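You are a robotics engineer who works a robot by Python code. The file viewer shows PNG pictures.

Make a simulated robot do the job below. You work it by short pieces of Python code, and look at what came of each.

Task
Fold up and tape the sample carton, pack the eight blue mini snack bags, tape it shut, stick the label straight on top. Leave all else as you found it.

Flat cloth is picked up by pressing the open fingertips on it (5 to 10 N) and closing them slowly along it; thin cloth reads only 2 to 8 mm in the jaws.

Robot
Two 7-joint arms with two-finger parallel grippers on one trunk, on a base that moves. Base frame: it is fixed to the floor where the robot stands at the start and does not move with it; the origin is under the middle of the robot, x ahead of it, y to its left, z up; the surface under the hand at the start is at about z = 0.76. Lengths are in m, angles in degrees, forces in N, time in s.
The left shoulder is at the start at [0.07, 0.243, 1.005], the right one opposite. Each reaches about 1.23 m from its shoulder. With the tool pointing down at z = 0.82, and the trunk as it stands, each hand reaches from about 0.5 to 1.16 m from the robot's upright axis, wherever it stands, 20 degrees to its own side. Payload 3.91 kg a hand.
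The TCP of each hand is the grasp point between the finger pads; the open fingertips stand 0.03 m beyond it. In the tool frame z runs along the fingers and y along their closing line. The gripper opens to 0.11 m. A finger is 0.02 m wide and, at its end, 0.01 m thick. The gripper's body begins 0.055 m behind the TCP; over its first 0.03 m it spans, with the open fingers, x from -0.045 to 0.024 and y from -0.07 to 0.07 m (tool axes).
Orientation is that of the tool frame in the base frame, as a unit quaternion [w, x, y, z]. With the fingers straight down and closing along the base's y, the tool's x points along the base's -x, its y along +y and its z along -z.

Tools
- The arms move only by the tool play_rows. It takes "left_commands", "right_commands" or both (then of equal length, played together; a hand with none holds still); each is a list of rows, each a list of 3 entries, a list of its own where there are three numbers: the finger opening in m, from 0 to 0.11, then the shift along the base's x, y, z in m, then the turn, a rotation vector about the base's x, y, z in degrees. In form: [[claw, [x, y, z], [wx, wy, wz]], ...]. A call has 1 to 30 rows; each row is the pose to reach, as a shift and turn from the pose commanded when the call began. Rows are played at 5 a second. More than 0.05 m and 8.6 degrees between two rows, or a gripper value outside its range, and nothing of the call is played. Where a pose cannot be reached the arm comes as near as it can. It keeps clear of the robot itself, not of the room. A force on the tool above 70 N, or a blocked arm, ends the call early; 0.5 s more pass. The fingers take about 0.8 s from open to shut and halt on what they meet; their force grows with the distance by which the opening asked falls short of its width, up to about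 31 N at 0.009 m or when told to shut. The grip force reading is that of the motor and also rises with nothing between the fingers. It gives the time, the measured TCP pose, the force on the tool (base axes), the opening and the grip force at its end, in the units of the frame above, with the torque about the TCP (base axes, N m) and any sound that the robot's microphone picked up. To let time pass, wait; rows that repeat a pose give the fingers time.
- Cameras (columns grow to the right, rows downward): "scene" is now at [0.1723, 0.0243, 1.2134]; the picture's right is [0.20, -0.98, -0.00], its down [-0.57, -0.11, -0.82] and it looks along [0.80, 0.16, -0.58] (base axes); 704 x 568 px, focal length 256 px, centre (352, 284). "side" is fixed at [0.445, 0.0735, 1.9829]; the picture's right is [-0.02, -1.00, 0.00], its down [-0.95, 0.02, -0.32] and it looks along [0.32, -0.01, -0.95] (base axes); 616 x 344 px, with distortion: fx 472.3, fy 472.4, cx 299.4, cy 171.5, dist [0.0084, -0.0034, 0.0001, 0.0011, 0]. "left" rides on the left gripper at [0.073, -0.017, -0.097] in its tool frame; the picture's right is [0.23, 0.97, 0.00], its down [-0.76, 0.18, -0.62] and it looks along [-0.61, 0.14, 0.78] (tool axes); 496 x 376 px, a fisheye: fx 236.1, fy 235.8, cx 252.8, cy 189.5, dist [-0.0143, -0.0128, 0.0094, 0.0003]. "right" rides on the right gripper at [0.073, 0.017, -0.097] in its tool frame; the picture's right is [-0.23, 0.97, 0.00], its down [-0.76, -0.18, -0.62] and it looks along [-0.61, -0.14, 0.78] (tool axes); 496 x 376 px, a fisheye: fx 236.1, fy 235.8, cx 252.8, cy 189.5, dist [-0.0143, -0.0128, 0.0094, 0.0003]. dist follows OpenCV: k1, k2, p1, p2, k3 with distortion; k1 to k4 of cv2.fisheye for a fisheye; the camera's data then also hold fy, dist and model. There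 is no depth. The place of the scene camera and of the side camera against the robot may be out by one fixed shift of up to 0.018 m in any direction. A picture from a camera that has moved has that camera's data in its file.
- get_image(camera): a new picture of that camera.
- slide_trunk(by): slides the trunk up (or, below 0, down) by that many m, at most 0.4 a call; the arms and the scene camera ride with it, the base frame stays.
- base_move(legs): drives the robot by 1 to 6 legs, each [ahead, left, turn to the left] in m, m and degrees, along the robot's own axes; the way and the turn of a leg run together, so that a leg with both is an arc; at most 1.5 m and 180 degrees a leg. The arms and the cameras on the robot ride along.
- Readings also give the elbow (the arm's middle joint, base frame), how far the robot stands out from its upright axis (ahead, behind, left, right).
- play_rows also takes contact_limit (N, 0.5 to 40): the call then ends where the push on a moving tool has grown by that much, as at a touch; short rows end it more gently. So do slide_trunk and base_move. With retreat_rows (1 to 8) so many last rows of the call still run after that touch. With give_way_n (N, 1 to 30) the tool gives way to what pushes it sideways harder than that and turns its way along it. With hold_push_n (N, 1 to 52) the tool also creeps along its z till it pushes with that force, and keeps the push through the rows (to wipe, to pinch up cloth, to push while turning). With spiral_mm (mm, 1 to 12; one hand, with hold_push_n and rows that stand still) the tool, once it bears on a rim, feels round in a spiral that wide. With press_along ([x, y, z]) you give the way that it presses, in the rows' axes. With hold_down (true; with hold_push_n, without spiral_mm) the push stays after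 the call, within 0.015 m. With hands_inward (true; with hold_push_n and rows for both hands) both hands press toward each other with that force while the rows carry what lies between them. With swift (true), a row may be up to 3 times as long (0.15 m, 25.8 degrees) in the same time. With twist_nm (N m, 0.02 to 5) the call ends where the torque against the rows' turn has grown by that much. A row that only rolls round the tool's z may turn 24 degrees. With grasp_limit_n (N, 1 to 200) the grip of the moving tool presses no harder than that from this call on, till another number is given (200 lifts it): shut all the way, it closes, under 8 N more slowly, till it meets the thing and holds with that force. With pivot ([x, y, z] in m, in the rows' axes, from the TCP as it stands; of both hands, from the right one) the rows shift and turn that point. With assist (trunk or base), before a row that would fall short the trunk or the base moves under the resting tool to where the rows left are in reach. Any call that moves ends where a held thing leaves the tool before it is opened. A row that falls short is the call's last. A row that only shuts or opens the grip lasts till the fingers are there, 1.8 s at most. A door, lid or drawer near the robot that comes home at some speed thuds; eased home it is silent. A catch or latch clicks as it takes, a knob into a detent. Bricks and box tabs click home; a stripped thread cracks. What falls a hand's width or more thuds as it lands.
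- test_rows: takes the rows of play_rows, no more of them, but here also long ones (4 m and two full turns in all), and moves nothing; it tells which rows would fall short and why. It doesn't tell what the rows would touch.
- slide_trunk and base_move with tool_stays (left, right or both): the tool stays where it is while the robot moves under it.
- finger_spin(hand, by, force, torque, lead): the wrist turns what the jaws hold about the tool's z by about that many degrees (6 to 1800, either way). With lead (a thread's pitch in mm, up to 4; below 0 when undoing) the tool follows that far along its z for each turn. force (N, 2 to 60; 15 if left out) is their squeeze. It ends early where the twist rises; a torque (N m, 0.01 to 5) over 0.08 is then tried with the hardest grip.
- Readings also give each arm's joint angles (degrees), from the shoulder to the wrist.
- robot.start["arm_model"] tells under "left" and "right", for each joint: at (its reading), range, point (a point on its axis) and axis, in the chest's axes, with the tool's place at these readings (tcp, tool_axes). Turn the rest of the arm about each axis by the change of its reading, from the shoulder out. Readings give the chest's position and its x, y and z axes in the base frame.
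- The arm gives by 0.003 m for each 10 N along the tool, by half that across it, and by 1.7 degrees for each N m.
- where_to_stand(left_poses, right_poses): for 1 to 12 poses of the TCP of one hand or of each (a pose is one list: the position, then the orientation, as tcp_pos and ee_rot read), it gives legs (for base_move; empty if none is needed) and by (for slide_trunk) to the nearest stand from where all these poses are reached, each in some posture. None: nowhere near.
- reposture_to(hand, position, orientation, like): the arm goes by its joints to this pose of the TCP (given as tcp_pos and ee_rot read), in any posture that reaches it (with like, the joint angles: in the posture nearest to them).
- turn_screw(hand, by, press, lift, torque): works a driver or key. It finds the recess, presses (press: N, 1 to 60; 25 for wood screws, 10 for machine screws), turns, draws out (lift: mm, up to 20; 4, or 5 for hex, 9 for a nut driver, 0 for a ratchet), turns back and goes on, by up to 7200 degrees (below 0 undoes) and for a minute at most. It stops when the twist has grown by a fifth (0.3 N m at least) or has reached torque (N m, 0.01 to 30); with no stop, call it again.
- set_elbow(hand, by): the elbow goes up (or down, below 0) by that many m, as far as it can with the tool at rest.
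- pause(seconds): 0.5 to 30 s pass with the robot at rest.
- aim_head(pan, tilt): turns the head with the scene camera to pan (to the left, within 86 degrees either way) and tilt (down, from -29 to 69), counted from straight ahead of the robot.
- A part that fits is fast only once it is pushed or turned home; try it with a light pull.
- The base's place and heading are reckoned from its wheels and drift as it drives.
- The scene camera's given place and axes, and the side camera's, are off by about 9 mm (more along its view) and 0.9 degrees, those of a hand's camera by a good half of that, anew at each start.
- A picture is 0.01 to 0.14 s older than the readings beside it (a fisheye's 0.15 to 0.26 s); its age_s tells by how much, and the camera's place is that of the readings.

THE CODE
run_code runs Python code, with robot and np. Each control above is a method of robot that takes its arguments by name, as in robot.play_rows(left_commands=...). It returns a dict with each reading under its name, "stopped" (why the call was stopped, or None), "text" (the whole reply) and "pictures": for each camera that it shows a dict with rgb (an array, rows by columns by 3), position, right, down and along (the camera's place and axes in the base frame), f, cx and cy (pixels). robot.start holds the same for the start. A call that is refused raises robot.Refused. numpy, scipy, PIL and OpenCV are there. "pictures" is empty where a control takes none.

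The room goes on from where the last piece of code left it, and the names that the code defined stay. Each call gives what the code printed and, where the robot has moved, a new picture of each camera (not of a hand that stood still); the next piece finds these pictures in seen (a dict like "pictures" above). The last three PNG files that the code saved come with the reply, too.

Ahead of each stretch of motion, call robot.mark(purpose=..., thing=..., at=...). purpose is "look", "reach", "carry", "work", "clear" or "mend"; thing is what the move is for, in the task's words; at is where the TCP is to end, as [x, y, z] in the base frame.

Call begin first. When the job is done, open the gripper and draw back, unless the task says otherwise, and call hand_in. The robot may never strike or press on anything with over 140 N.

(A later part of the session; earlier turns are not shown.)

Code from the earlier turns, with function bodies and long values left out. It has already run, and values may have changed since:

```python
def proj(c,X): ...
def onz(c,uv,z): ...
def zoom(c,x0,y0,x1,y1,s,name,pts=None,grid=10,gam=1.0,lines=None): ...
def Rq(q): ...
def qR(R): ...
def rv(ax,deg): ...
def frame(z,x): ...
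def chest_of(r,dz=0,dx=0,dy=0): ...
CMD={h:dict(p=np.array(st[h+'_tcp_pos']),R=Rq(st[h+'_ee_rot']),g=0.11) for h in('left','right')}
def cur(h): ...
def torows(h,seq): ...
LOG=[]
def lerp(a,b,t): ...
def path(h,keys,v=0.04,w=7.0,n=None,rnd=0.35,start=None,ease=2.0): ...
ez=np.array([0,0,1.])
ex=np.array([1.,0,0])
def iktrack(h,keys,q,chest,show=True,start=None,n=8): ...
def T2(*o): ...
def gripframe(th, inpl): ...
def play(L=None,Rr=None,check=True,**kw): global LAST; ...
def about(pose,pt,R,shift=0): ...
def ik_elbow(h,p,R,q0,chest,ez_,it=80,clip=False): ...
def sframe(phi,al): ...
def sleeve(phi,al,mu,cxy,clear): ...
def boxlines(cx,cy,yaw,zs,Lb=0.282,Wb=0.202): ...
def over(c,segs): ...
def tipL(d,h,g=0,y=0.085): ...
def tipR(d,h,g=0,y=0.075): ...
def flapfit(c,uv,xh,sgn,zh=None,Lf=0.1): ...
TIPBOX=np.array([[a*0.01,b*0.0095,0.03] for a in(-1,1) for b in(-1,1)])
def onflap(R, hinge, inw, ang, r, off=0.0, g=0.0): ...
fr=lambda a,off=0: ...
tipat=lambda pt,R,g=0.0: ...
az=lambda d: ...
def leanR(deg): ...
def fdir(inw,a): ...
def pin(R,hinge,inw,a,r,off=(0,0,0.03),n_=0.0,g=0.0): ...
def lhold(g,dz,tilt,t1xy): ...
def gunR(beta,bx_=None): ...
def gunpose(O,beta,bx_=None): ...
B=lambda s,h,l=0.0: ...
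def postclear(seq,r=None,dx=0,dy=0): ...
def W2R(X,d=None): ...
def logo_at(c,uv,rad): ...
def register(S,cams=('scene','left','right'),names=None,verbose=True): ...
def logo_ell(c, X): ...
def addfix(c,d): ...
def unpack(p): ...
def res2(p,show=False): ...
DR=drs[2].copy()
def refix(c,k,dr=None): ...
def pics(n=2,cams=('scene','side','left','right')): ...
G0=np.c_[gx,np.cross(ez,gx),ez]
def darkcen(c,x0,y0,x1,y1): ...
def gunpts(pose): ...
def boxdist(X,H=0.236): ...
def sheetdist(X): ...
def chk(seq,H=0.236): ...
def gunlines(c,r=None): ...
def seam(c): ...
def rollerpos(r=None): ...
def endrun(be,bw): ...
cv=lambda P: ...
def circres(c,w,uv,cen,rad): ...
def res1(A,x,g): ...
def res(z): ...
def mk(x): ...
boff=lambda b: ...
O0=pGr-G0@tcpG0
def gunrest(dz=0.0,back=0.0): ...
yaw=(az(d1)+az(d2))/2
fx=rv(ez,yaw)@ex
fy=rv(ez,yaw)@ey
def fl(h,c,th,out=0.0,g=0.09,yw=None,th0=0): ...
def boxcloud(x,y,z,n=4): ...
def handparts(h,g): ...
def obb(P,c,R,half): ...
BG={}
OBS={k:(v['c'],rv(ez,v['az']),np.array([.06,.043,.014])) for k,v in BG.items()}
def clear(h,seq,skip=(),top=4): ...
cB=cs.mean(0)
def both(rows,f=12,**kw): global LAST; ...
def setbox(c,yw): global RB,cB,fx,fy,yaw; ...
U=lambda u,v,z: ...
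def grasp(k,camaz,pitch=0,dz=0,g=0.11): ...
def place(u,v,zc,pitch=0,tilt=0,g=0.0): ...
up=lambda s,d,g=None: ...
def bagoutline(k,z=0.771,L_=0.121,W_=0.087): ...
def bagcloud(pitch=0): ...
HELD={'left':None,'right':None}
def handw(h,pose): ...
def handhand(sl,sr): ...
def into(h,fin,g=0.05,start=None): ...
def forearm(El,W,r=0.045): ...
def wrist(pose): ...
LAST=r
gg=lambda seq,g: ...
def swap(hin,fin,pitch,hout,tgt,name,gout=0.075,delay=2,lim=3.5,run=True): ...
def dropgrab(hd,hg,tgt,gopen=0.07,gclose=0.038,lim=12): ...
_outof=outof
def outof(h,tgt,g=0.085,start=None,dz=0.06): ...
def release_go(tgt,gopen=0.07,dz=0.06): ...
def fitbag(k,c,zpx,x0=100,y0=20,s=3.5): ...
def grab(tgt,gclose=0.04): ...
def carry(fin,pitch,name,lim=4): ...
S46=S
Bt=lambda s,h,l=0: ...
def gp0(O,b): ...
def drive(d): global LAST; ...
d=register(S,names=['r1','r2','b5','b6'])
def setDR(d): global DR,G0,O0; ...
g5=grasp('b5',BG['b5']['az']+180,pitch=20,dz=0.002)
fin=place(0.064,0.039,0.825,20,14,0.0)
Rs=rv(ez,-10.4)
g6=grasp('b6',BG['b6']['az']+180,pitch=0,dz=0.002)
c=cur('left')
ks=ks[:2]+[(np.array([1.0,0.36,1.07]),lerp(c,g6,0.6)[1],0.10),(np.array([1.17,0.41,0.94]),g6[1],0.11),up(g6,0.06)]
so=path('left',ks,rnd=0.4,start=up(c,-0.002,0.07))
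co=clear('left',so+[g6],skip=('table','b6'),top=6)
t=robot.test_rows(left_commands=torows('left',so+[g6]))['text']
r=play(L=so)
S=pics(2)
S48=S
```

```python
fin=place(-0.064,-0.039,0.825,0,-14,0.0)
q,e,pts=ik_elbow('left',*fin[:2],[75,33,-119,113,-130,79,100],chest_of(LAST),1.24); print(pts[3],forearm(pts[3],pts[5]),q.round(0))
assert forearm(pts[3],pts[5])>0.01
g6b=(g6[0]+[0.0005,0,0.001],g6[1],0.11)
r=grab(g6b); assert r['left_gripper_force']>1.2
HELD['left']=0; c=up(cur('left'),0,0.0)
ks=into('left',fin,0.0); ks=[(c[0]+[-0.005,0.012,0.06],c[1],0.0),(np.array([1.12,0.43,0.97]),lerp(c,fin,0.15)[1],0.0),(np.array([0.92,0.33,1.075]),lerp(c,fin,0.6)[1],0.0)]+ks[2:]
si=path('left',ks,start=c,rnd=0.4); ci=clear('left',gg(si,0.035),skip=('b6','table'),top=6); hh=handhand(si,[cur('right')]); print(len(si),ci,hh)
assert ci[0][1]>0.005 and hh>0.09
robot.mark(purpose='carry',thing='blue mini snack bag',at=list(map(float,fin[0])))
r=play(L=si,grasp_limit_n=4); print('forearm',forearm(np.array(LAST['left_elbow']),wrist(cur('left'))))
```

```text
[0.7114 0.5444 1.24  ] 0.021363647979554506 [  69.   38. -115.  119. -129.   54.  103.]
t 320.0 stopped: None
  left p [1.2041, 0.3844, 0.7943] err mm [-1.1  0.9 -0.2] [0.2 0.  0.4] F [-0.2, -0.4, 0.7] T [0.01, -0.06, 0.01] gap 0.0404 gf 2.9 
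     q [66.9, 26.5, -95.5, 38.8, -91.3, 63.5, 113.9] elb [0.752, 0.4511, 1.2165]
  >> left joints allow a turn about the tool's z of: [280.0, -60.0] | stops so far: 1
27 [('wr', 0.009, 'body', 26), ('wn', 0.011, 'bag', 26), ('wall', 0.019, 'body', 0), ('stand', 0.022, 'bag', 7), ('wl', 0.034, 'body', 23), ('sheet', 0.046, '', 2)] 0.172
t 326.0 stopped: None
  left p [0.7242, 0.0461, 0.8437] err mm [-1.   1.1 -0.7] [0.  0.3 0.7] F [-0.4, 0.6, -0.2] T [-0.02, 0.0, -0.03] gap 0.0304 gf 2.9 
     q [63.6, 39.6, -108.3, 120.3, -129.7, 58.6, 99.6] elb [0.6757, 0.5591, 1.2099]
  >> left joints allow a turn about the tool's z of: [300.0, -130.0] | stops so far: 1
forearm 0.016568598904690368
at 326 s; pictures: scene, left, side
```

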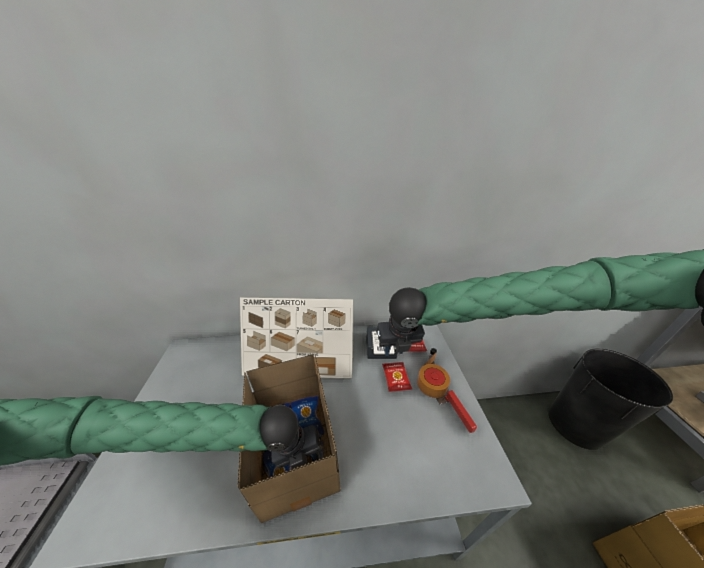

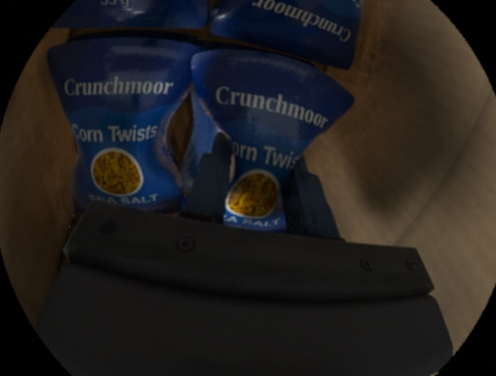

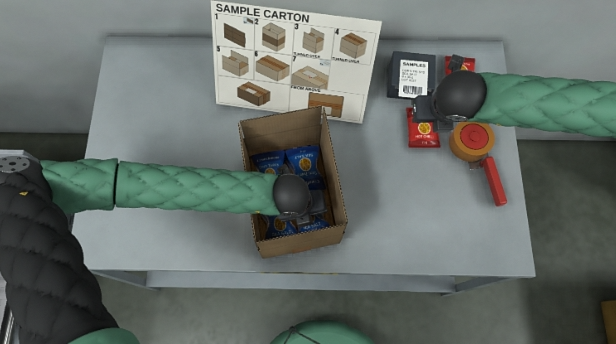

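```python
import ast
def parse(t):
    d={}
    for l in t.split('\n'):
        if ': ' in l:
            k,v=l.split(': ',1)
            try: d[k]=ast.literal_eval(v)
            except Exception: d[k]=v
    return d
for t in LOG:
    d=parse(t)
    if 60<d.get('t',0)<150:
        o=f"{d['t']:6.1f}"
        for h in('left','right'):
            R=Rq(d[h+'_ee_rot']); o+=f" | {h[0]} {np.round(d[h+'_tcp_pos'],3).tolist()} z{np.round(R[:,2],2).tolist()} x{np.round(R[:,0],2).tolist()} g{d[h+'_finger_gap']:.3f} F{np.round(d[h+'_wrist_force']).astype(int).tolist()}"
        print(o)
print(TIPBOX)
```

```text
63.3 | l [0.86, 0.086, 1.003] z[0.01, -0.01, -1.0] x[0.0, 1.0, -0.01] g0.000 F[2, -2, 7] | r [0.673, 0.072, 1.002] z[-0.0, 0.18, -0.98] x[0.0, 0.98, 0.18] g0.000 F[-1, 1, 5]
  65.5 | l [0.861, 0.085, 1.057] z[-0.0, -0.0, -1.0] x[0.0, 1.0, -0.0] g0.000 F[0, 1, 0] | r [0.673, 0.07, 1.056] z[0.0, 0.18, -0.98] x[0.0, 0.98, 0.18] g0.000 F[0, 0, 1]
  69.3 | l [0.874, 0.084, 0.982] z[-0.0, -0.01, -1.0] x[0.0, 1.0, -0.01] g0.000 F[-2, 0, 5] | r [0.656, 0.071, 0.98] z[0.0, 0.18, -0.98] x[0.0, 0.98, 0.18] g0.000 F[2, 1, 6]
  71.2 | l [0.86, 0.086, 1.061] z[-0.0, -0.0, -1.0] x[0.0, 1.0, -0.0] g0.000 F[0, -1, 0] | r [0.67, 0.07, 1.059] z[0.0, 0.18, -0.98] x[0.0, 0.98, 0.18] g0.000 F[0, 0, 0]
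  75.4 | l [0.707, 0.231, 1.085] z[0.5, -0.5, -0.71] x[-0.5, 0.5, -0.71] g0.000 F[0, 0, 0] | r [0.721, -0.049, 1.088] z[-0.0, 0.52, -0.85] x[0.0, 0.85, 0.52] g0.000 F[0, 0, 0]
  77.5 | l [0.708, 0.206, 1.087] z[0.5, -0.49, -0.71] x[-0.51, 0.5, -0.7] g0.000 F[-1, 5, -2] | r [0.722, -0.025, 1.089] z[0.0, 0.52, -0.85] x[0.01, 0.85, 0.52] g0.000 F[0, -4, 1]
  78.8 | l [0.706, 0.205, 1.088] z[0.51, -0.49, -0.71] x[-0.5, 0.5, -0.71] g0.000 F[0, 5, -1] | r [0.723, -0.026, 1.088] z[-0.0, 0.52, -0.85] x[0.01, 0.85, 0.52] g0.000 F[-1, -6, 0]
  82.3 | l [0.765, 0.135, 1.018] z[-0.01, -0.22, -0.98] x[0.01, 0.98, -0.22] g0.108 F[-1, -1, 2] | r [0.798, -0.025, 1.134] z[0.0, 0.59, -0.81] x[-0.0, 0.81, 0.59] g0.000 F[-1, 0, 0]
  85.2 | l [0.765, 0.135, 1.018] z[-0.01, -0.22, -0.98] x[0.01, 0.98, -0.22] g0.108 F[0, 0, 2] | r [0.818, -0.025, 1.116] z[-0.1, 0.71, -0.7] x[-0.1, 0.69, 0.71] g0.000 F[0, -1, 0]
  88.2 | l [0.765, 0.135, 1.018] z[-0.01, -0.22, -0.98] x[0.01, 0.98, -0.22] g0.108 F[0, 0, 1] | r [0.808, 0.038, 1.092] z[-0.1, 0.71, -0.7] x[-0.1, 0.69, 0.72] g0.000 F[0, -2, 5]
  91.0 | l [0.765, 0.135, 1.018] z[-0.01, -0.22, -0.98] x[0.01, 0.98, -0.22] g0.108 F[-1, 0, 3] | r [0.81, 0.04, 1.024] z[-0.1, 0.71, -0.7] x[-0.1, 0.69, 0.72] g0.000 F[2, 0, 6]
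  92.2 | l [0.765, 0.135, 1.018] z[-0.0, -0.22, -0.98] x[0.01, 0.98, -0.22] g0.108 F[0, 0, 0] | r [0.808, 0.04, 1.022] z[-0.1, 0.71, -0.7] x[-0.11, 0.69, 0.72] g0.000 F[0, -1, 15]
  96.2 | l [0.686, 0.229, 1.085] z[0.57, -0.43, -0.7] x[-0.56, 0.42, -0.71] g0.000 F[0, 0, 0] | r [0.809, 0.041, 1.022] z[-0.1, 0.71, -0.69] x[-0.1, 0.69, 0.72] g0.000 F[1, 0, 15]
 102.3 | l [0.703, 0.117, 1.032] z[0.57, -0.43, -0.7] x[-0.56, 0.42, -0.72] g0.000 F[-1, 1, 7] | r [0.809, 0.042, 1.019] z[-0.1, 0.71, -0.69] x[-0.1, 0.69, 0.72] g0.000 F[-1, -1, 12]
 105.5 | l [0.678, 0.08, 1.022] z[0.58, -0.43, -0.7] x[-0.55, 0.43, -0.72] g0.087 F[0, 0, 7] | r [0.808, 0.042, 1.02] z[-0.1, 0.71, -0.69] x[-0.1, 0.69, 0.72] g0.000 F[0, 0, 12]
 106.4 | l [0.676, 0.078, 1.02] z[0.57, -0.43, -0.7] x[-0.55, 0.43, -0.72] g0.087 F[0, 0, 13] | r [0.808, 0.042, 1.02] z[-0.1, 0.71, -0.7] x[-0.1, 0.69, 0.72] g0.000 F[0, 0, 13]
 108.7 | l [0.678, 0.078, 1.024] z[0.58, -0.44, -0.69] x[-0.55, 0.42, -0.73] g0.087 F[-1, 0, 7] | r [0.75, -0.166, 1.042] z[0.31, 0.6, -0.74] x[0.37, 0.64, 0.68] g0.029 F[1, 0, 1]
 122.5 | l [0.677, 0.075, 1.021] z[0.57, -0.43, -0.7] x[-0.56, 0.43, -0.71] g0.087 F[0, 1, 13] | r [0.822, -0.452, 0.875] z[0.6, 0.09, -0.8] x[0.79, 0.11, 0.6] g0.052 F[0, 1, -1]
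 125.0 | l [0.677, 0.075, 1.021] z[0.57, -0.43, -0.7] x[-0.56, 0.43, -0.71] g0.087 F[1, 1, 13] | r [0.837, -0.443, 0.795] z[0.6, 0.08, -0.8] x[0.79, 0.1, 0.6] g0.022 F[-1, -1, 0]
 131.3 | l [0.677, 0.077, 1.021] z[0.57, -0.43, -0.7] x[-0.55, 0.42, -0.72] g0.087 F[1, 0, 14] | r [0.996, 0.103, 1.14] z[-0.21, 0.78, -0.59] x[-0.05, -0.61, -0.79] g0.022 F[0, 0, -4]
 133.6 | l [0.677, 0.077, 1.022] z[0.57, -0.43, -0.7] x[-0.55, 0.42, -0.72] g0.088 F[0, 0, 5] | r [0.974, 0.1, 1.138] z[-0.2, 0.78, -0.6] x[-0.04, -0.61, -0.79] g0.022 F[2, 0, -4]
 134.8 | l [0.677, 0.078, 1.021] z[0.58, -0.44, -0.69] x[-0.55, 0.42, -0.72] g0.088 F[0, 0, 14] | r [0.976, 0.1, 1.138] z[-0.21, 0.78, -0.59] x[-0.04, -0.61, -0.79] g0.022 F[2, 0, -4]
 136.8 | l [0.677, 0.079, 1.021] z[0.58, -0.44, -0.69] x[-0.55, 0.42, -0.72] g0.088 F[0, 0, 16] | r [0.974, 0.099, 1.176] z[-0.2, 0.78, -0.6] x[-0.04, -0.61, -0.79] g0.022 F[5, 0, -4]
 139.2 | l [0.678, 0.078, 1.021] z[0.58, -0.44, -0.69] x[-0.55, 0.42, -0.72] g0.088 F[-1, 0, 15] | r [0.87, 0.086, 1.21] z[-0.06, 0.8, -0.6] x[0.15, -0.59, -0.8] g0.022 F[0, 1, -5]
 140.8 | l [0.678, 0.079, 1.021] z[0.58, -0.44, -0.69] x[-0.55, 0.42, -0.72] g0.088 F[1, 0, 15] | r [0.838, 0.079, 1.209] z[-0.03, 0.8, -0.59] x[0.19, -0.58, -0.79] g0.022 F[1, -1, 6]
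 144.0 | l [0.677, 0.079, 1.021] z[0.58, -0.44, -0.69] x[-0.55, 0.42, -0.72] g0.088 F[0, 0, 17] | r [0.706, 0.059, 1.203] z[0.13, 0.82, -0.55] x[0.39, -0.55, -0.73] g0.022 F[1, 0, 7]
 146.0 | l [0.706, 0.146, 1.02] z[0.57, -0.43, -0.7] x[-0.55, 0.43, -0.72] g0.000 F[1, 0, 8] | r [0.705, 0.061, 1.204] z[0.13, 0.82, -0.55] x[0.39, -0.55, -0.74] g0.022 F[0, 0, 8]
 147.3 | l [0.707, 0.146, 1.02] z[0.57, -0.43, -0.69] x[-0.55, 0.42, -0.72] g0.000 F[0, 1, 11] | r [0.705, 0.061, 1.204] z[0.13, 0.82, -0.55] x[0.39, -0.55, -0.74] g0.022 F[0, 0, 8]
[[-0.01   -0.0095  0.03  ]
 [-0.01    0.0095  0.03  ]
 [ 0.01   -0.0095  0.03  ]
 [ 0.01    0.0095  0.03  ]]
at 326 s; pictures: none, as the robot has not moved
```

```python
OBS.pop('b6'); HELD['left']=None; c=cur('left')
Rv=frame(-ez,fy)
ks=_outof('left',g6,0.07)[:1]+[(U(-0.045,-0.018,1.05),lerp(c,(c[0],Rv,0),0.05)[1],0.07),(U(0.0,0.0,1.085),Rv,0.0)]
so=path('left',ks,rnd=0.4,start=up(c,-0.002,0.07)); co=clear('left',so,skip=('table',),top=4); print(len(so),co,handhand(so,[cur('right')]))
t=robot.test_rows(left_commands=torows('left',so))['text']; print(t); assert 'every row' in t and co[0][1]>0.002
robot.mark(purpose='clear',thing='blue mini snack bag',at=list(map(float,so[-1][0])))
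r=play(L=[up(c,-0.002,0.07)],check=False,grasp_limit_n=200)
r=play(L=so)
assert not r.get('bad')
S49=pics(2)
robot.mark(purpose='reach',thing='top flaps of the carton',at=list(map(float,U(-0.16,-0.02,1.0))))
r=drive(-0.16)
S=pics(2); S50=S
d=register(S,names=['r1','r2'])
zoom(S49['left'],60,0,440,260,2.8,'a.png',grid=20,gam=0.7)
```

```text
19 [('wr', 0.011, 'body', 0), ('wn', 0.03, 'body', 0), ('wl', 0.032, 'body', 2), ('wf', 0.091, 'cam', 2)] 0.169
every row is in reach
t 326.7 stopped: None
  left p [0.725, 0.0446, 0.8423] err mm [-0.2 -0.4 -0.1] [0.  0.3 0.7] F [1.4, 0.4, -0.1] T [-0.02, 0.03, 0.04] gap 0.0698 gf 0.1 
     q [63.5, 39.5, -108.3, 120.0, -129.7, 58.5, 99.6] elb [0.6803, 0.559, 1.2049]
  >> left joints allow a turn about the tool's z of: [300.0, -130.0] | stops so far: 1
t 331.3 stopped: None
  left p [0.7838, 0.0872, 1.0861] err mm [ 0.1 -0.6  1.1] [0.1 0.2 0.7] F [-0.8, 0.2, -1.0] T [0.03, -0.02, 0.02] gap 0.0 gf 23.0 
     q [42.7, 34.3, -54.1, 128.1, -119.2, 115.0, 173.3] elb [0.6204, 0.5223, 1.0833]
  >> left joints allow a turn about the tool's z of: [350.0, 0.0] | stops so far: 1
t 333.3 stopped: None
  left p [0.6184, 0.0869, 1.0857] err mm [-165.3   -0.9    0.7] [0.2 0.1 0.7] F [0.0, 0.0, 0.4] T [0.02, -0.02, -0.02] gap 0.0 gf 22.0 
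     q [42.8, 34.4, -54.2, 128.3, -119.3, 115.0, 173.4] elb [0.4568, 0.524, 1.0872]
  right p [0.7132, -0.2182, 1.0598] err mm [-164.9   -3.1   -0.6] [-0.1  0.1 -0.1] F [-0.3, -0.5, 0.0] T [-0.01, 0.01, 0.0] gap 0.0309 gf 0.1 
     q [90.3, 53.9, -110.5, 124.5, -117.4, 69.4, 77.6] elb [0.4739, -0.6563, 1.3995]
  >> stops so far: 1
[0.2199 0.0011 0.1   ] [0.0579 0.0025 0.1   ] [0.722, 0.27, 0.616, 0.749]
Traceback (most recent call last):
  File "code132", line 14, in <module>
    d=register(S,names=['r1','r2'])
  File "code63", line 27, in register
    d=least_squares(f,DR,loss='soft_l1',x_scale=[0.001,0.001,0.1]).x
      ~~~~~~~~~~~~~^^^^^^^^^^^^^^^^^^^^^^^^^^^^^^^^^^^^^^^^^^^^^^^
  File "code63", line 26, in <lambda>
    f=lambda d:np.r_[np.concatenate([proj(S[k],W2R(LM0[n],d))[0]-o for k,n,o in ob]),(d-DR)/[0.02,0.02,0.6]*0.5]
                     ~~~~~~~~~~~~~~^^^^^^^^^^^^^^^^^^^^^^^^^^^^^^^^^^^^^^^^^^^^^^^^^
ValueError: need at least one array to concatenate
at 333 s; pictures: scene, right, left, side
```

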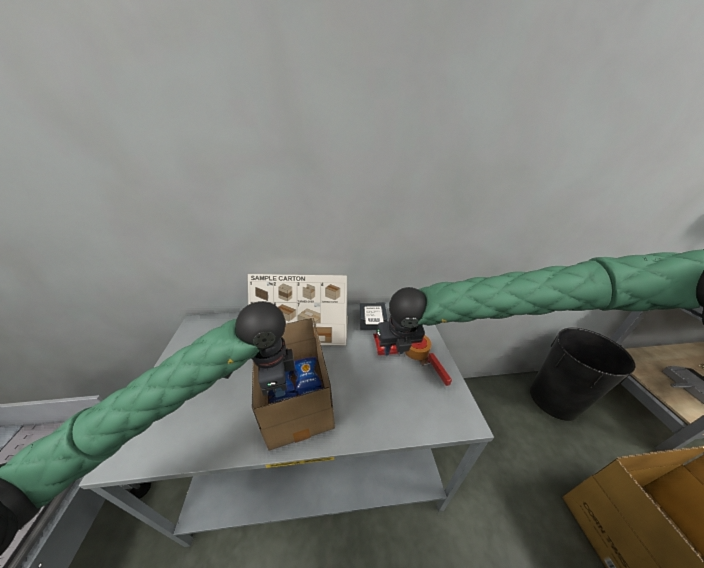

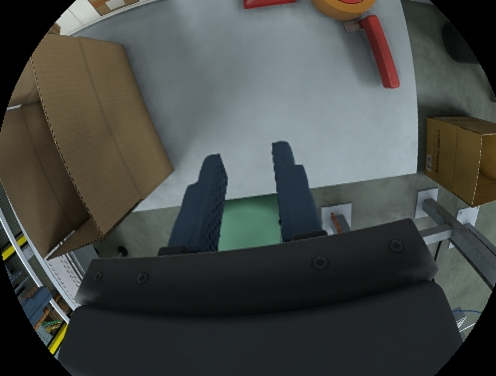

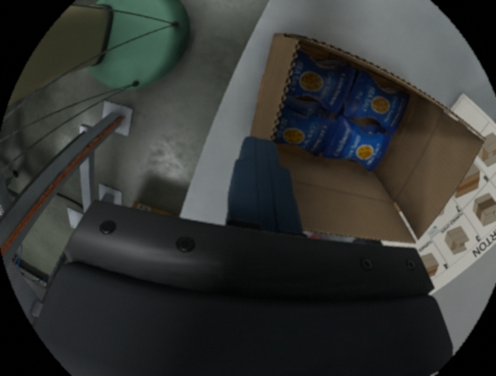

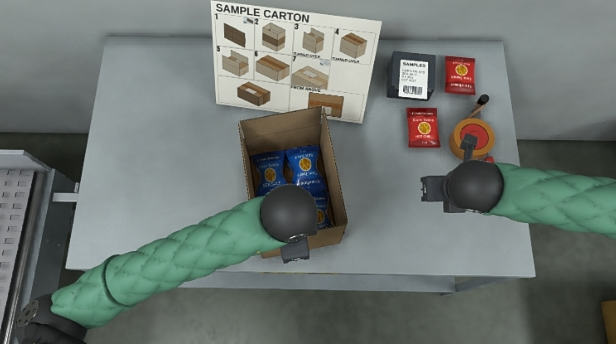

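```python
for t in LOG:
    d=parse(t)
    if d.get('t',0) in (69.3,82.3,88.2,96.2,106.4): print(d['t'],d['left_joint angles'],d['left_elbow'],d['right_joint angles'],d['right_elbow'],d['chest position'])
def boxsegs(zs=(0.758,0.891,0.994),sh=1.9):
    out=[]; C=[U(a*0.141-b*0.102*np.tan(np.radians(sh)),b*0.102,0) for a,b in((-1,-1),(1,-1),(1,1),(-1,1))]
    for z in zs:
        for i in range(4): out.append((C[i]+ez*z,C[(i+1)%4]+ez*z))
    for c_ in C: out.append((c_+ez*zs[0],c_+ez*zs[-1]))
    return out
zoom(S['left'],240,20,496,260,4,'a.png',grid=20,gam=0.7,lines=over(S['left'],boxsegs()))
zoom(S['right'],0,10,200,280,4,'b.png',grid=20,gam=0.7,lines=over(S['right'],boxsegs()))
zoom(S['scene'],235,305,350,460,7,'c.png',grid=20,gam=0.7,lines=over(S['scene'],boxsegs()))
```

```text
69.3 [92.6, 16.8, -95.7, 55.0, 94.8, -86.8, -52.1] [0.4445, 0.3643, 1.2061] [87.6, 22.5, -87.4, 91.7, -89.1, 82.0, -20.9] [0.4339, -0.4154, 1.1652] [-0.1399, 0.0007, 1.183]
82.3 [92.5, 34.1, -90.6, 81.1, 100.2, -81.7, -43.9] [0.3858, 0.5136, 1.2019] [86.7, 26.5, -71.1, 73.1, -73.2, 78.9, -44.5] [0.418, -0.4541, 1.1682] [-0.14, 0.0006, 1.1836]
88.2 [92.5, 34.1, -90.6, 81.0, 100.2, -81.8, -43.9] [0.3858, 0.5136, 1.2019] [81.6, 20.4, -67.5, 66.5, -68.5, 77.0, -55.6] [0.4357, -0.3973, 1.1208] [-0.1395, 0.0009, 1.1831]
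96.2 [91.5, 58.0, -87.2, 110.6, 77.3, -49.8, 20.3] [0.2333, 0.6798, 1.1947] [77.3, 20.4, -68.3, 66.1, -69.9, 74.2, -58.8] [0.4261, -0.4008, 1.0823] [-0.1418, 0.0044, 1.1831]
106.4 [86.9, 45.4, -89.1, 111.7, 59.9, -50.9, 38.9] [0.3245, 0.6021, 1.1634] [77.1, 20.3, -68.4, 66.1, -70.0, 74.0, -58.9] [0.4243, -0.3962, 1.0848] [-0.1417, 0.0022, 1.1866]
at 333 s; pictures: a.png, b.png, c.png
```

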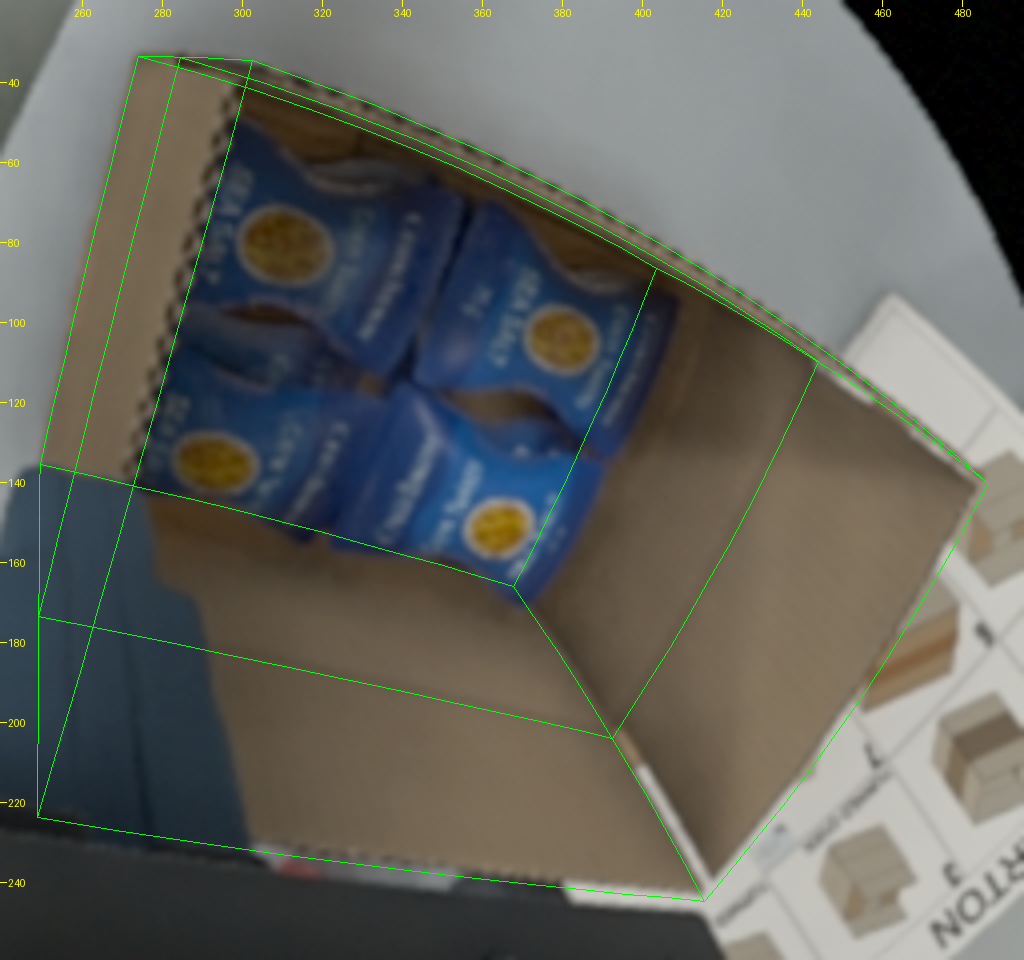

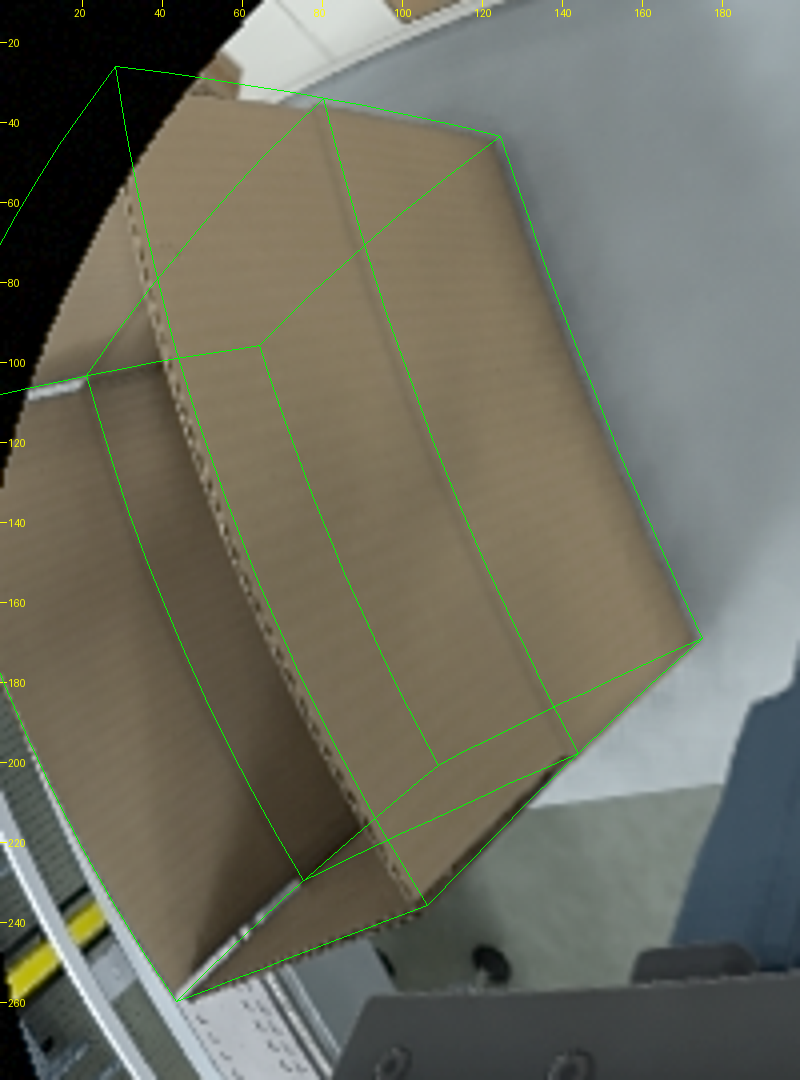

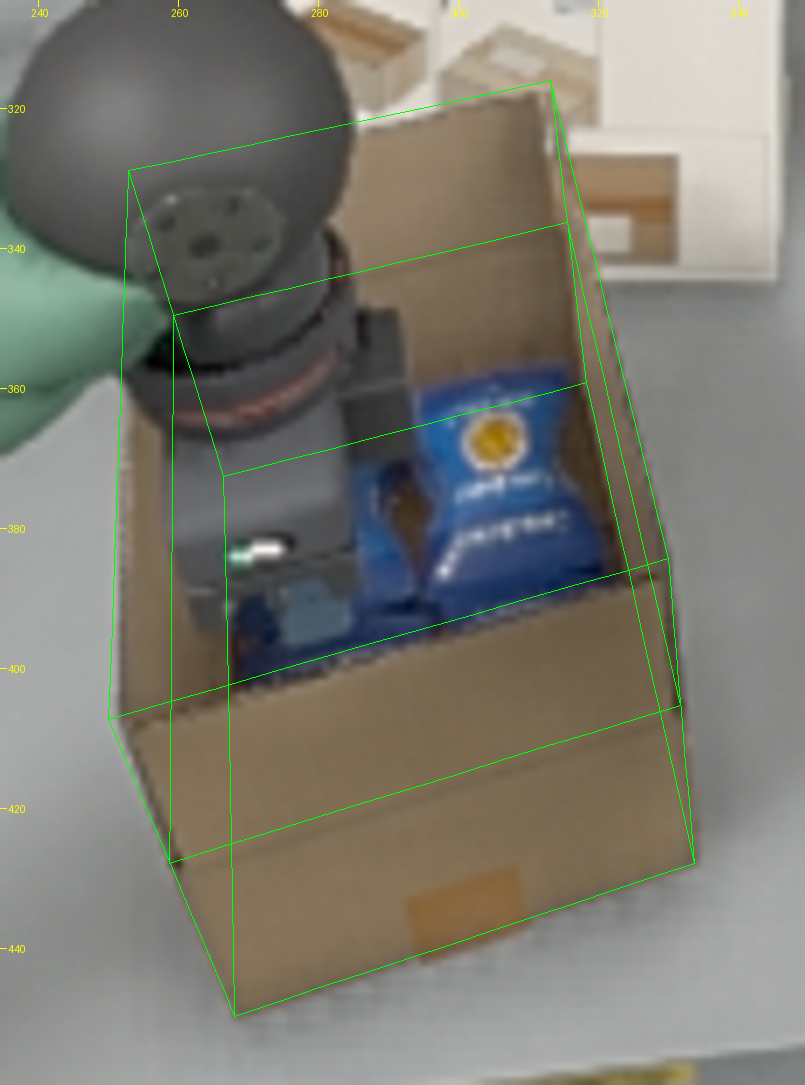

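```python
old=cB.copy(); d=DR+np.r_[(-0.002*fx+0.001*fy)[:2],0]; setDR(d)
S=pics(2); S50=S
for nm,uvl in dict(fr=(363.7,151.2),fl=(379.8,104.3),nl=(310.7,80.5),nr=(293,135.5)).items():
    X0=onz(S['left'],np.array([uvl]),0.828)[0]; o=logo_at(S49['side'],proj(S['side'],X0)[0],9) if nm[0]=='f' else None
    o=o if o is not None else logo_at(S48['side'],proj(S['side'],X0)[0],9) if nm!='nr' else None
    if o is not None: X=T2((S['left'],uvl),(S['side'],o)); print(nm,(X-cB)@RB)
ZHS=0.887; ZHL=0.891; ZS2=0.894
Rv=frame(-ez,fy); RvL=frame(-ez,rv(ez,-4)@fy)
hN=U(-0.139,-0.022,ZHS); hF=U(0.139,-0.022,ZHS)
rr=lambda a:np.interp(a,[0,20,45,70,90,130],[0.082,0.079,0.068,0.056,0.051,0.053])
angs=[0,6,14,24,35,46,57,68,79,90,100,110,118,124,127]
fl_=[onflap(RvL,hF,-fx,a,rr(a)) for a in angs]; fr_=[onflap(Rv,hN,fx,a,rr(a)) for a in angs]
sL=onflap(RvL,hF,-fx,0,0.082,0.010); sR=onflap(Rv,hN,fx,0,0.082,0.010)
HELD['left']=HELD['right']=None
al=path('left',[(np.array([*(sL[0]+fx*0.008)[:2],1.075]),RvL,0.0),sL],rnd=0.3)
ar=path('right',[(U(-0.175,-0.13,1.05),lerp(cur('right'),sR,0.7)[1],0.0),(sR[0]-fx*0.008+ez*0.02,Rv,0.0),sR],rnd=0.4)
n=max(len(al),len(ar)); al=path('left',[(np.array([*(sL[0]+fx*0.008)[:2],1.075]),RvL,0.0),sL],rnd=0.3,n=n-1); al+=[al[-1]]
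print(len(al),len(ar),clear('left',al),clear('right',ar),handhand(al,ar),postclear(ar))
print(clear('left',fl_,skip=('wf',)),clear('right',fr_,skip=('wn',)),handhand(fl_,fr_),postclear(fr_))
RLm2=rv(fx,-12)@frame(-ez,rv(ez,-6)@fy)
holdS=lambda z,g=0.108:(U(0,0.04,z)-RLm2[:,2]*0.03,RLm2,g)
print(RLm2.round(2),clear('left',[holdS(0.889),holdS(0.95)]))
print(robot.test_rows(left_commands=torows('left',al[1::2]+fl_[::2]+[fl_[-1],holdS(0.95),holdS(0.889)]),right_commands=torows('right',ar[1::2]+fr_[::2]+[fr_[-1]]*3))['text'])
iktrack('left',[sL,fl_[-1],holdS(0.95),holdS(0.889)],LAST['left_joint angles'],chest_of(LAST));
```

```text
[0.7816 0.0885 0.    ] 8.068753502480101
[0.8588 0.0497 0.819 ] [1.3, 1.0]
fr [ 0.0709 -0.0492  0.819 ]
[0.8269 0.1451 0.8305] [0.2, 0.1]
fl [0.0528 0.0497 0.8305]
[0.7087 0.1193 0.7977] [0.5, 0.4]
nl [-0.0679  0.0408  0.7977]
17 17 [('wf', 0.003, 'fing', 15), ('stand', 0.037, 'body', 16), ('wn', 0.059, 'tip', 1), ('wr', 0.066, 'fing', 14)] [('wn', 0.004, 'fing', 16), ('wr', 0.024, 'tip', 11), ('wl', 0.093, 'cam', 16), ('table', 0.211, 'tip', 16)] 0.113 0.195
[('wl', 0.017, 'cam', 14), ('wr', 0.03, 'body', 14), ('stand', 0.042, 'body', 0), ('table', 0.104, 'tip', 14)] [('wl', 0.019, 'cam', 14), ('wr', 0.031, 'body', 7), ('table', 0.103, 'tip', 14), ('wf', 0.154, 'body', 8)] 0.033 0.23
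[[-0.03  1.    0.03]
 [ 0.98  0.04 -0.21]
 [-0.21  0.02 -0.98]] [('wl', 0.003, 'body', 0), ('wn', 0.065, 'body', 0), ('wf', 0.065, 'body', 0), ('wr', 0.11, 'body', 0)]
every row is in reach
left [0.944 0.089 0.999] q [  61.   24.  -68.   77. -117.   93.  141.] worst 0.0004 0.1 elbow [0.58 0.43 1.18] wrist [0.94 0.09 1.19]
left [0.876 0.08  0.892] q [  57.   27.  -76.   82. -119.   84.  147.] worst 0.0 0.0 elbow [0.55 0.45 1.15] wrist [0.88 0.08 1.08]
left [0.775 0.134 0.979] q [  47.   40.  -62.  105. -115.   85.  148.] worst 0.0 0.0 elbow [0.46 0.57 1.13] wrist [0.77 0.17 1.17]
left [0.775 0.134 0.918] q [  45.   39.  -64.  102. -118.   81.  146.] worst 0.0 0.0 elbow [0.45 0.56 1.11] wrist [0.77 0.17 1.1 ]
at 333 s; pictures: scene, side
```

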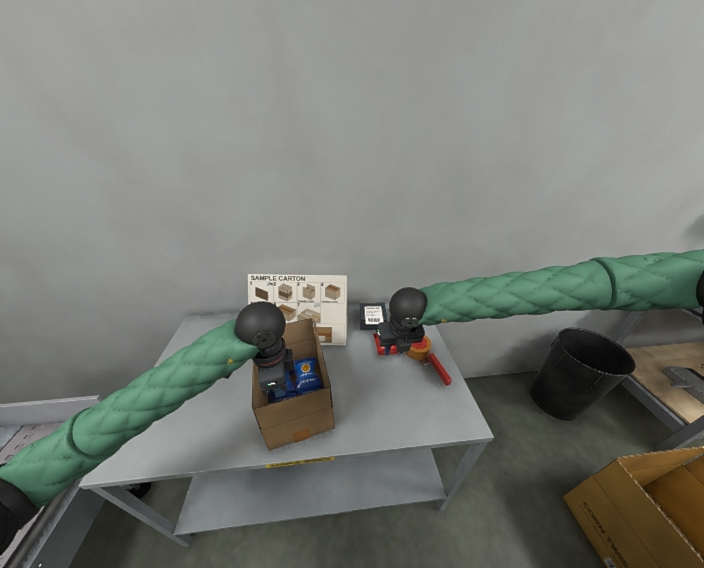

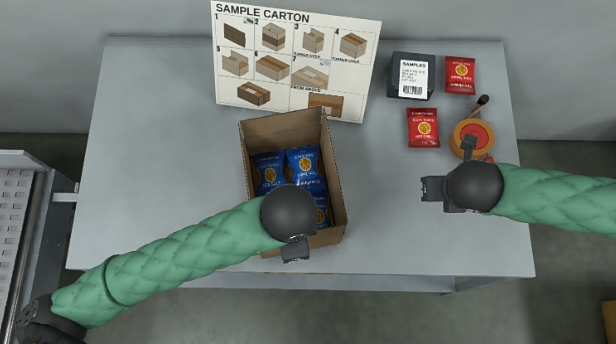

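```python
robot.mark(purpose='reach',thing='short top flaps',at=list(map(float,sL[0])))
r=play(L=al,Rr=ar)
S=pics(2); S51=S
zoom(S['left'],100,20,420,260,3.3,'a.png',grid=20,gam=0.7,lines=over(S['left'],boxsegs((0.758,0.887,0.987))))
zoom(S['right'],100,20,420,260,3.3,'b.png',grid=20,gam=0.7,lines=over(S['right'],boxsegs((0.758,0.887,0.987))))
```

```text
t 337.8 stopped: None
  left p [0.9443, 0.0902, 0.9981] err mm [ 0.   0.9 -0.9] [0.1 0.1 0.6] F [-0.5, -0.1, 0.5] T [-0.01, 0.01, 0.03] gap 0.0 gf 22.6 
     q [58.0, 23.8, -61.8, 80.1, -121.8, 96.8, 141.4] elb [0.57, 0.43, 1.1517]
  right p [0.6291, 0.0432, 1.0] err mm [ 3.3 -1.   1. ] [-0.2 -0.1 -0.4] F [-0.9, -0.3, -0.4] T [-0.01, 0.01, -0.01] gap 0.0 gf 17.1 
     q [90.6, 22.0, -116.1, 117.7, -103.0, 67.2, 0.7] elb [0.644, -0.4117, 1.3976]
  >> left joints allow a turn about the tool's z of: [320.0, -50.0] | right joints allow a turn about the tool's z of: [180.0, -170.0] | stops so far: 1
at 338 s; pictures: scene, right, left, side, a.png, b.png
```

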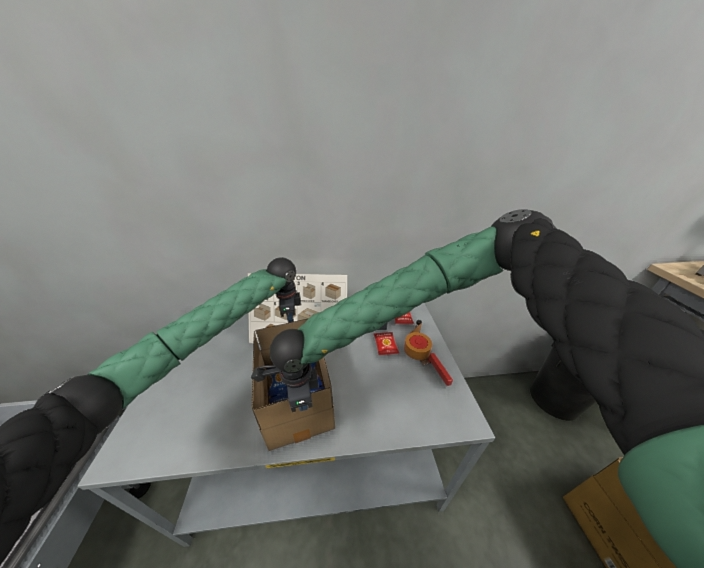

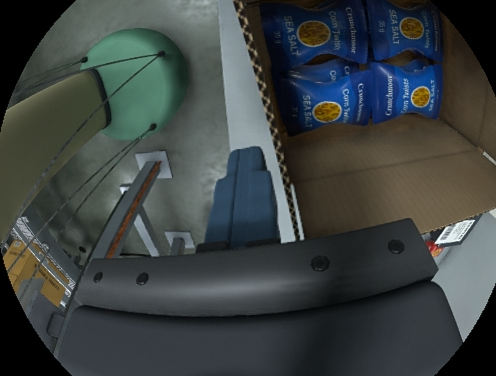

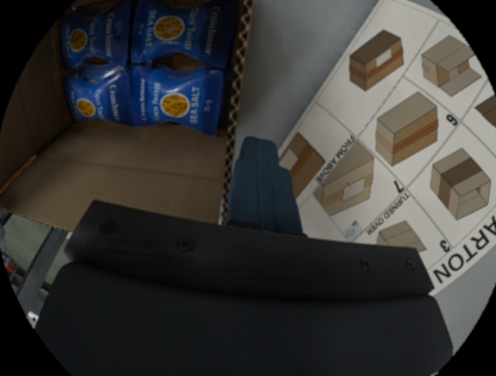

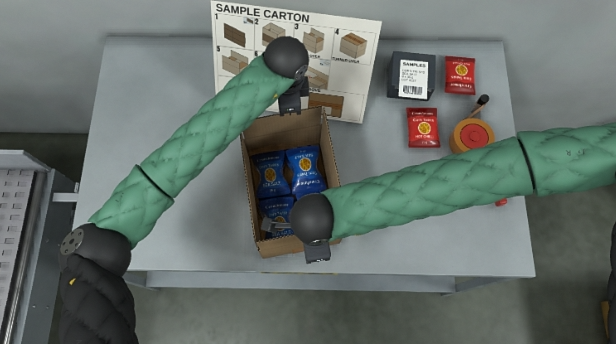

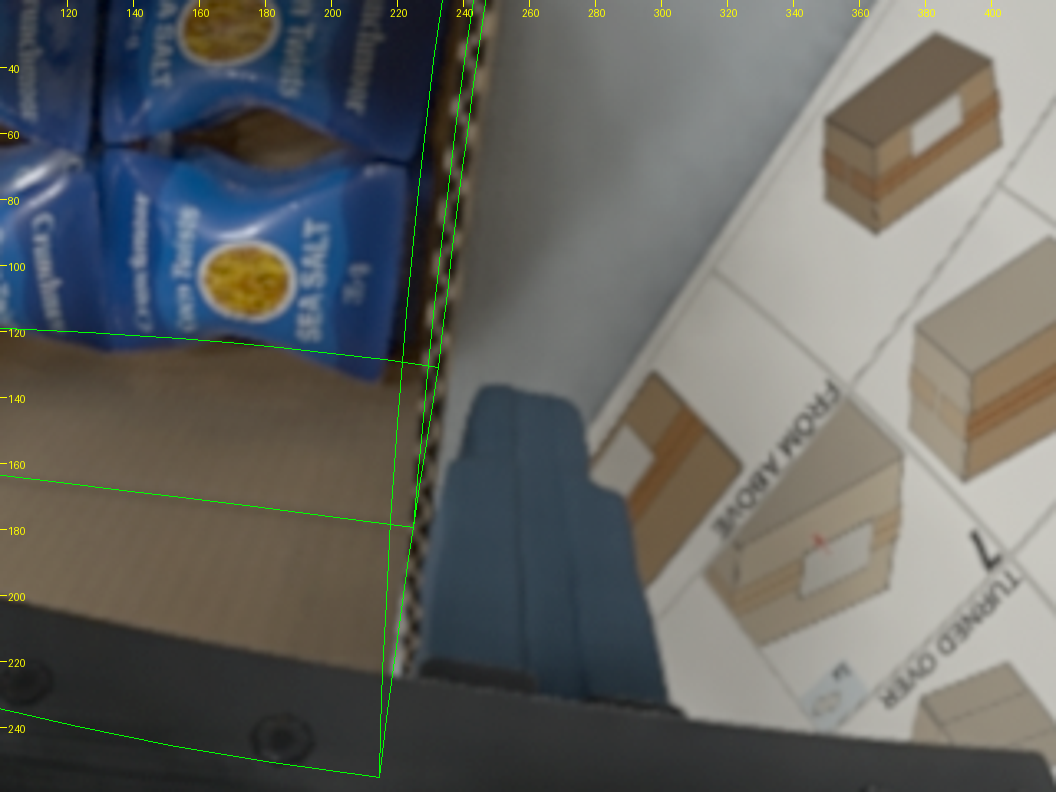

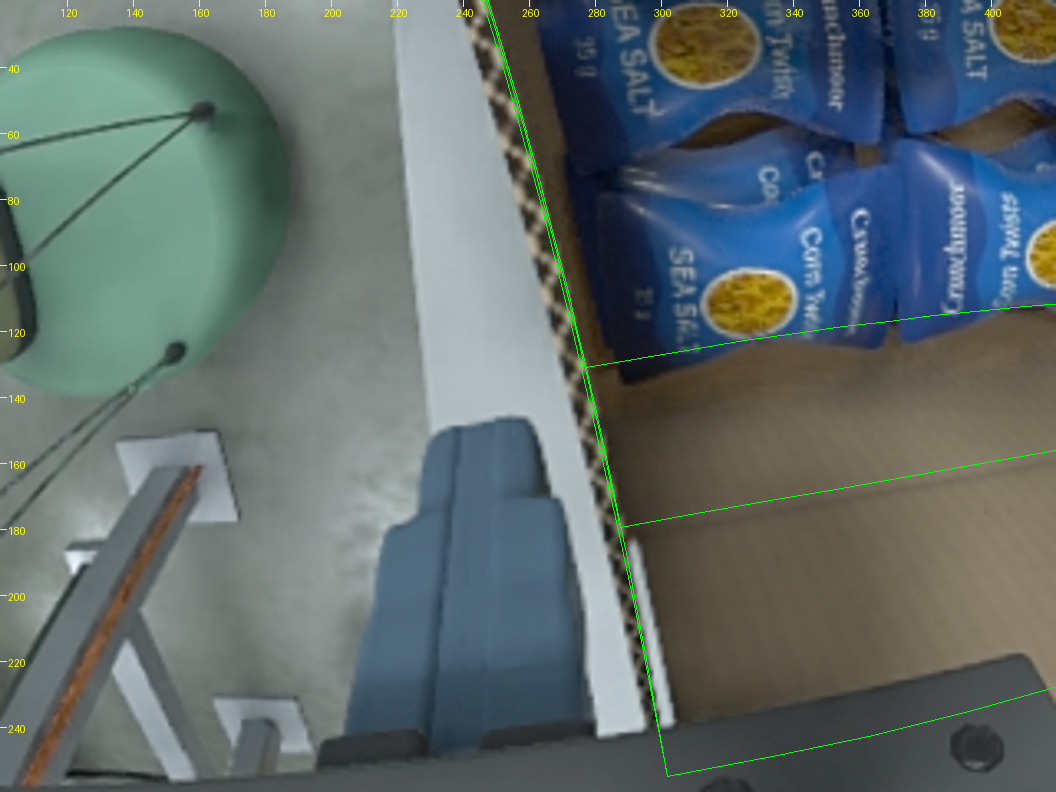

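```python
CMD['right']['p']=np.array(LAST['right_tcp_pos'])
robot.mark(purpose='work',thing='short top flaps',at=list(map(float,fl_[-1][0])))
r=play(L=fl_,Rr=fr_)
S=pics(1); S52=S
zoom(S['left'],60,0,440,260,2.8,'a.png',grid=20,gam=0.7)
zoom(S['right'],60,0,440,260,2.8,'b.png',grid=20,gam=0.7)
```

```text
t 341.3 stopped: None
  left p [0.8783, 0.0806, 0.892] err mm [2.6 1.  0.3] [ 0.2 -0.3  0.6] F [1.2, -0.2, 6.8] T [0.05, -0.11, 0.01] gap 0.0 gf 23.1 
     q [50.3, 25.4, -64.8, 84.5, -126.3, 91.0, 145.0] elb [0.527, 0.4446, 1.1023]
  right p [0.6936, 0.0559, 0.8929] err mm [0.1 2.1 1.5] [-0.2 -0.  -0.4] F [0.0, 1.0, 7.7] T [0.01, 0.07, 0.0] gap 0.0 gf 16.3 
     q [83.2, 18.3, -118.6, 103.0, -105.3, 62.1, -7.3] elb [0.6489, -0.3834, 1.3309]
  >> left joints allow a turn about the tool's z of: [320.0, -40.0] | right joints allow a turn about the tool's z of: [190.0, -160.0] | stops so far: 1
at 341 s; pictures: scene, right, left, side, a.png, b.png
```

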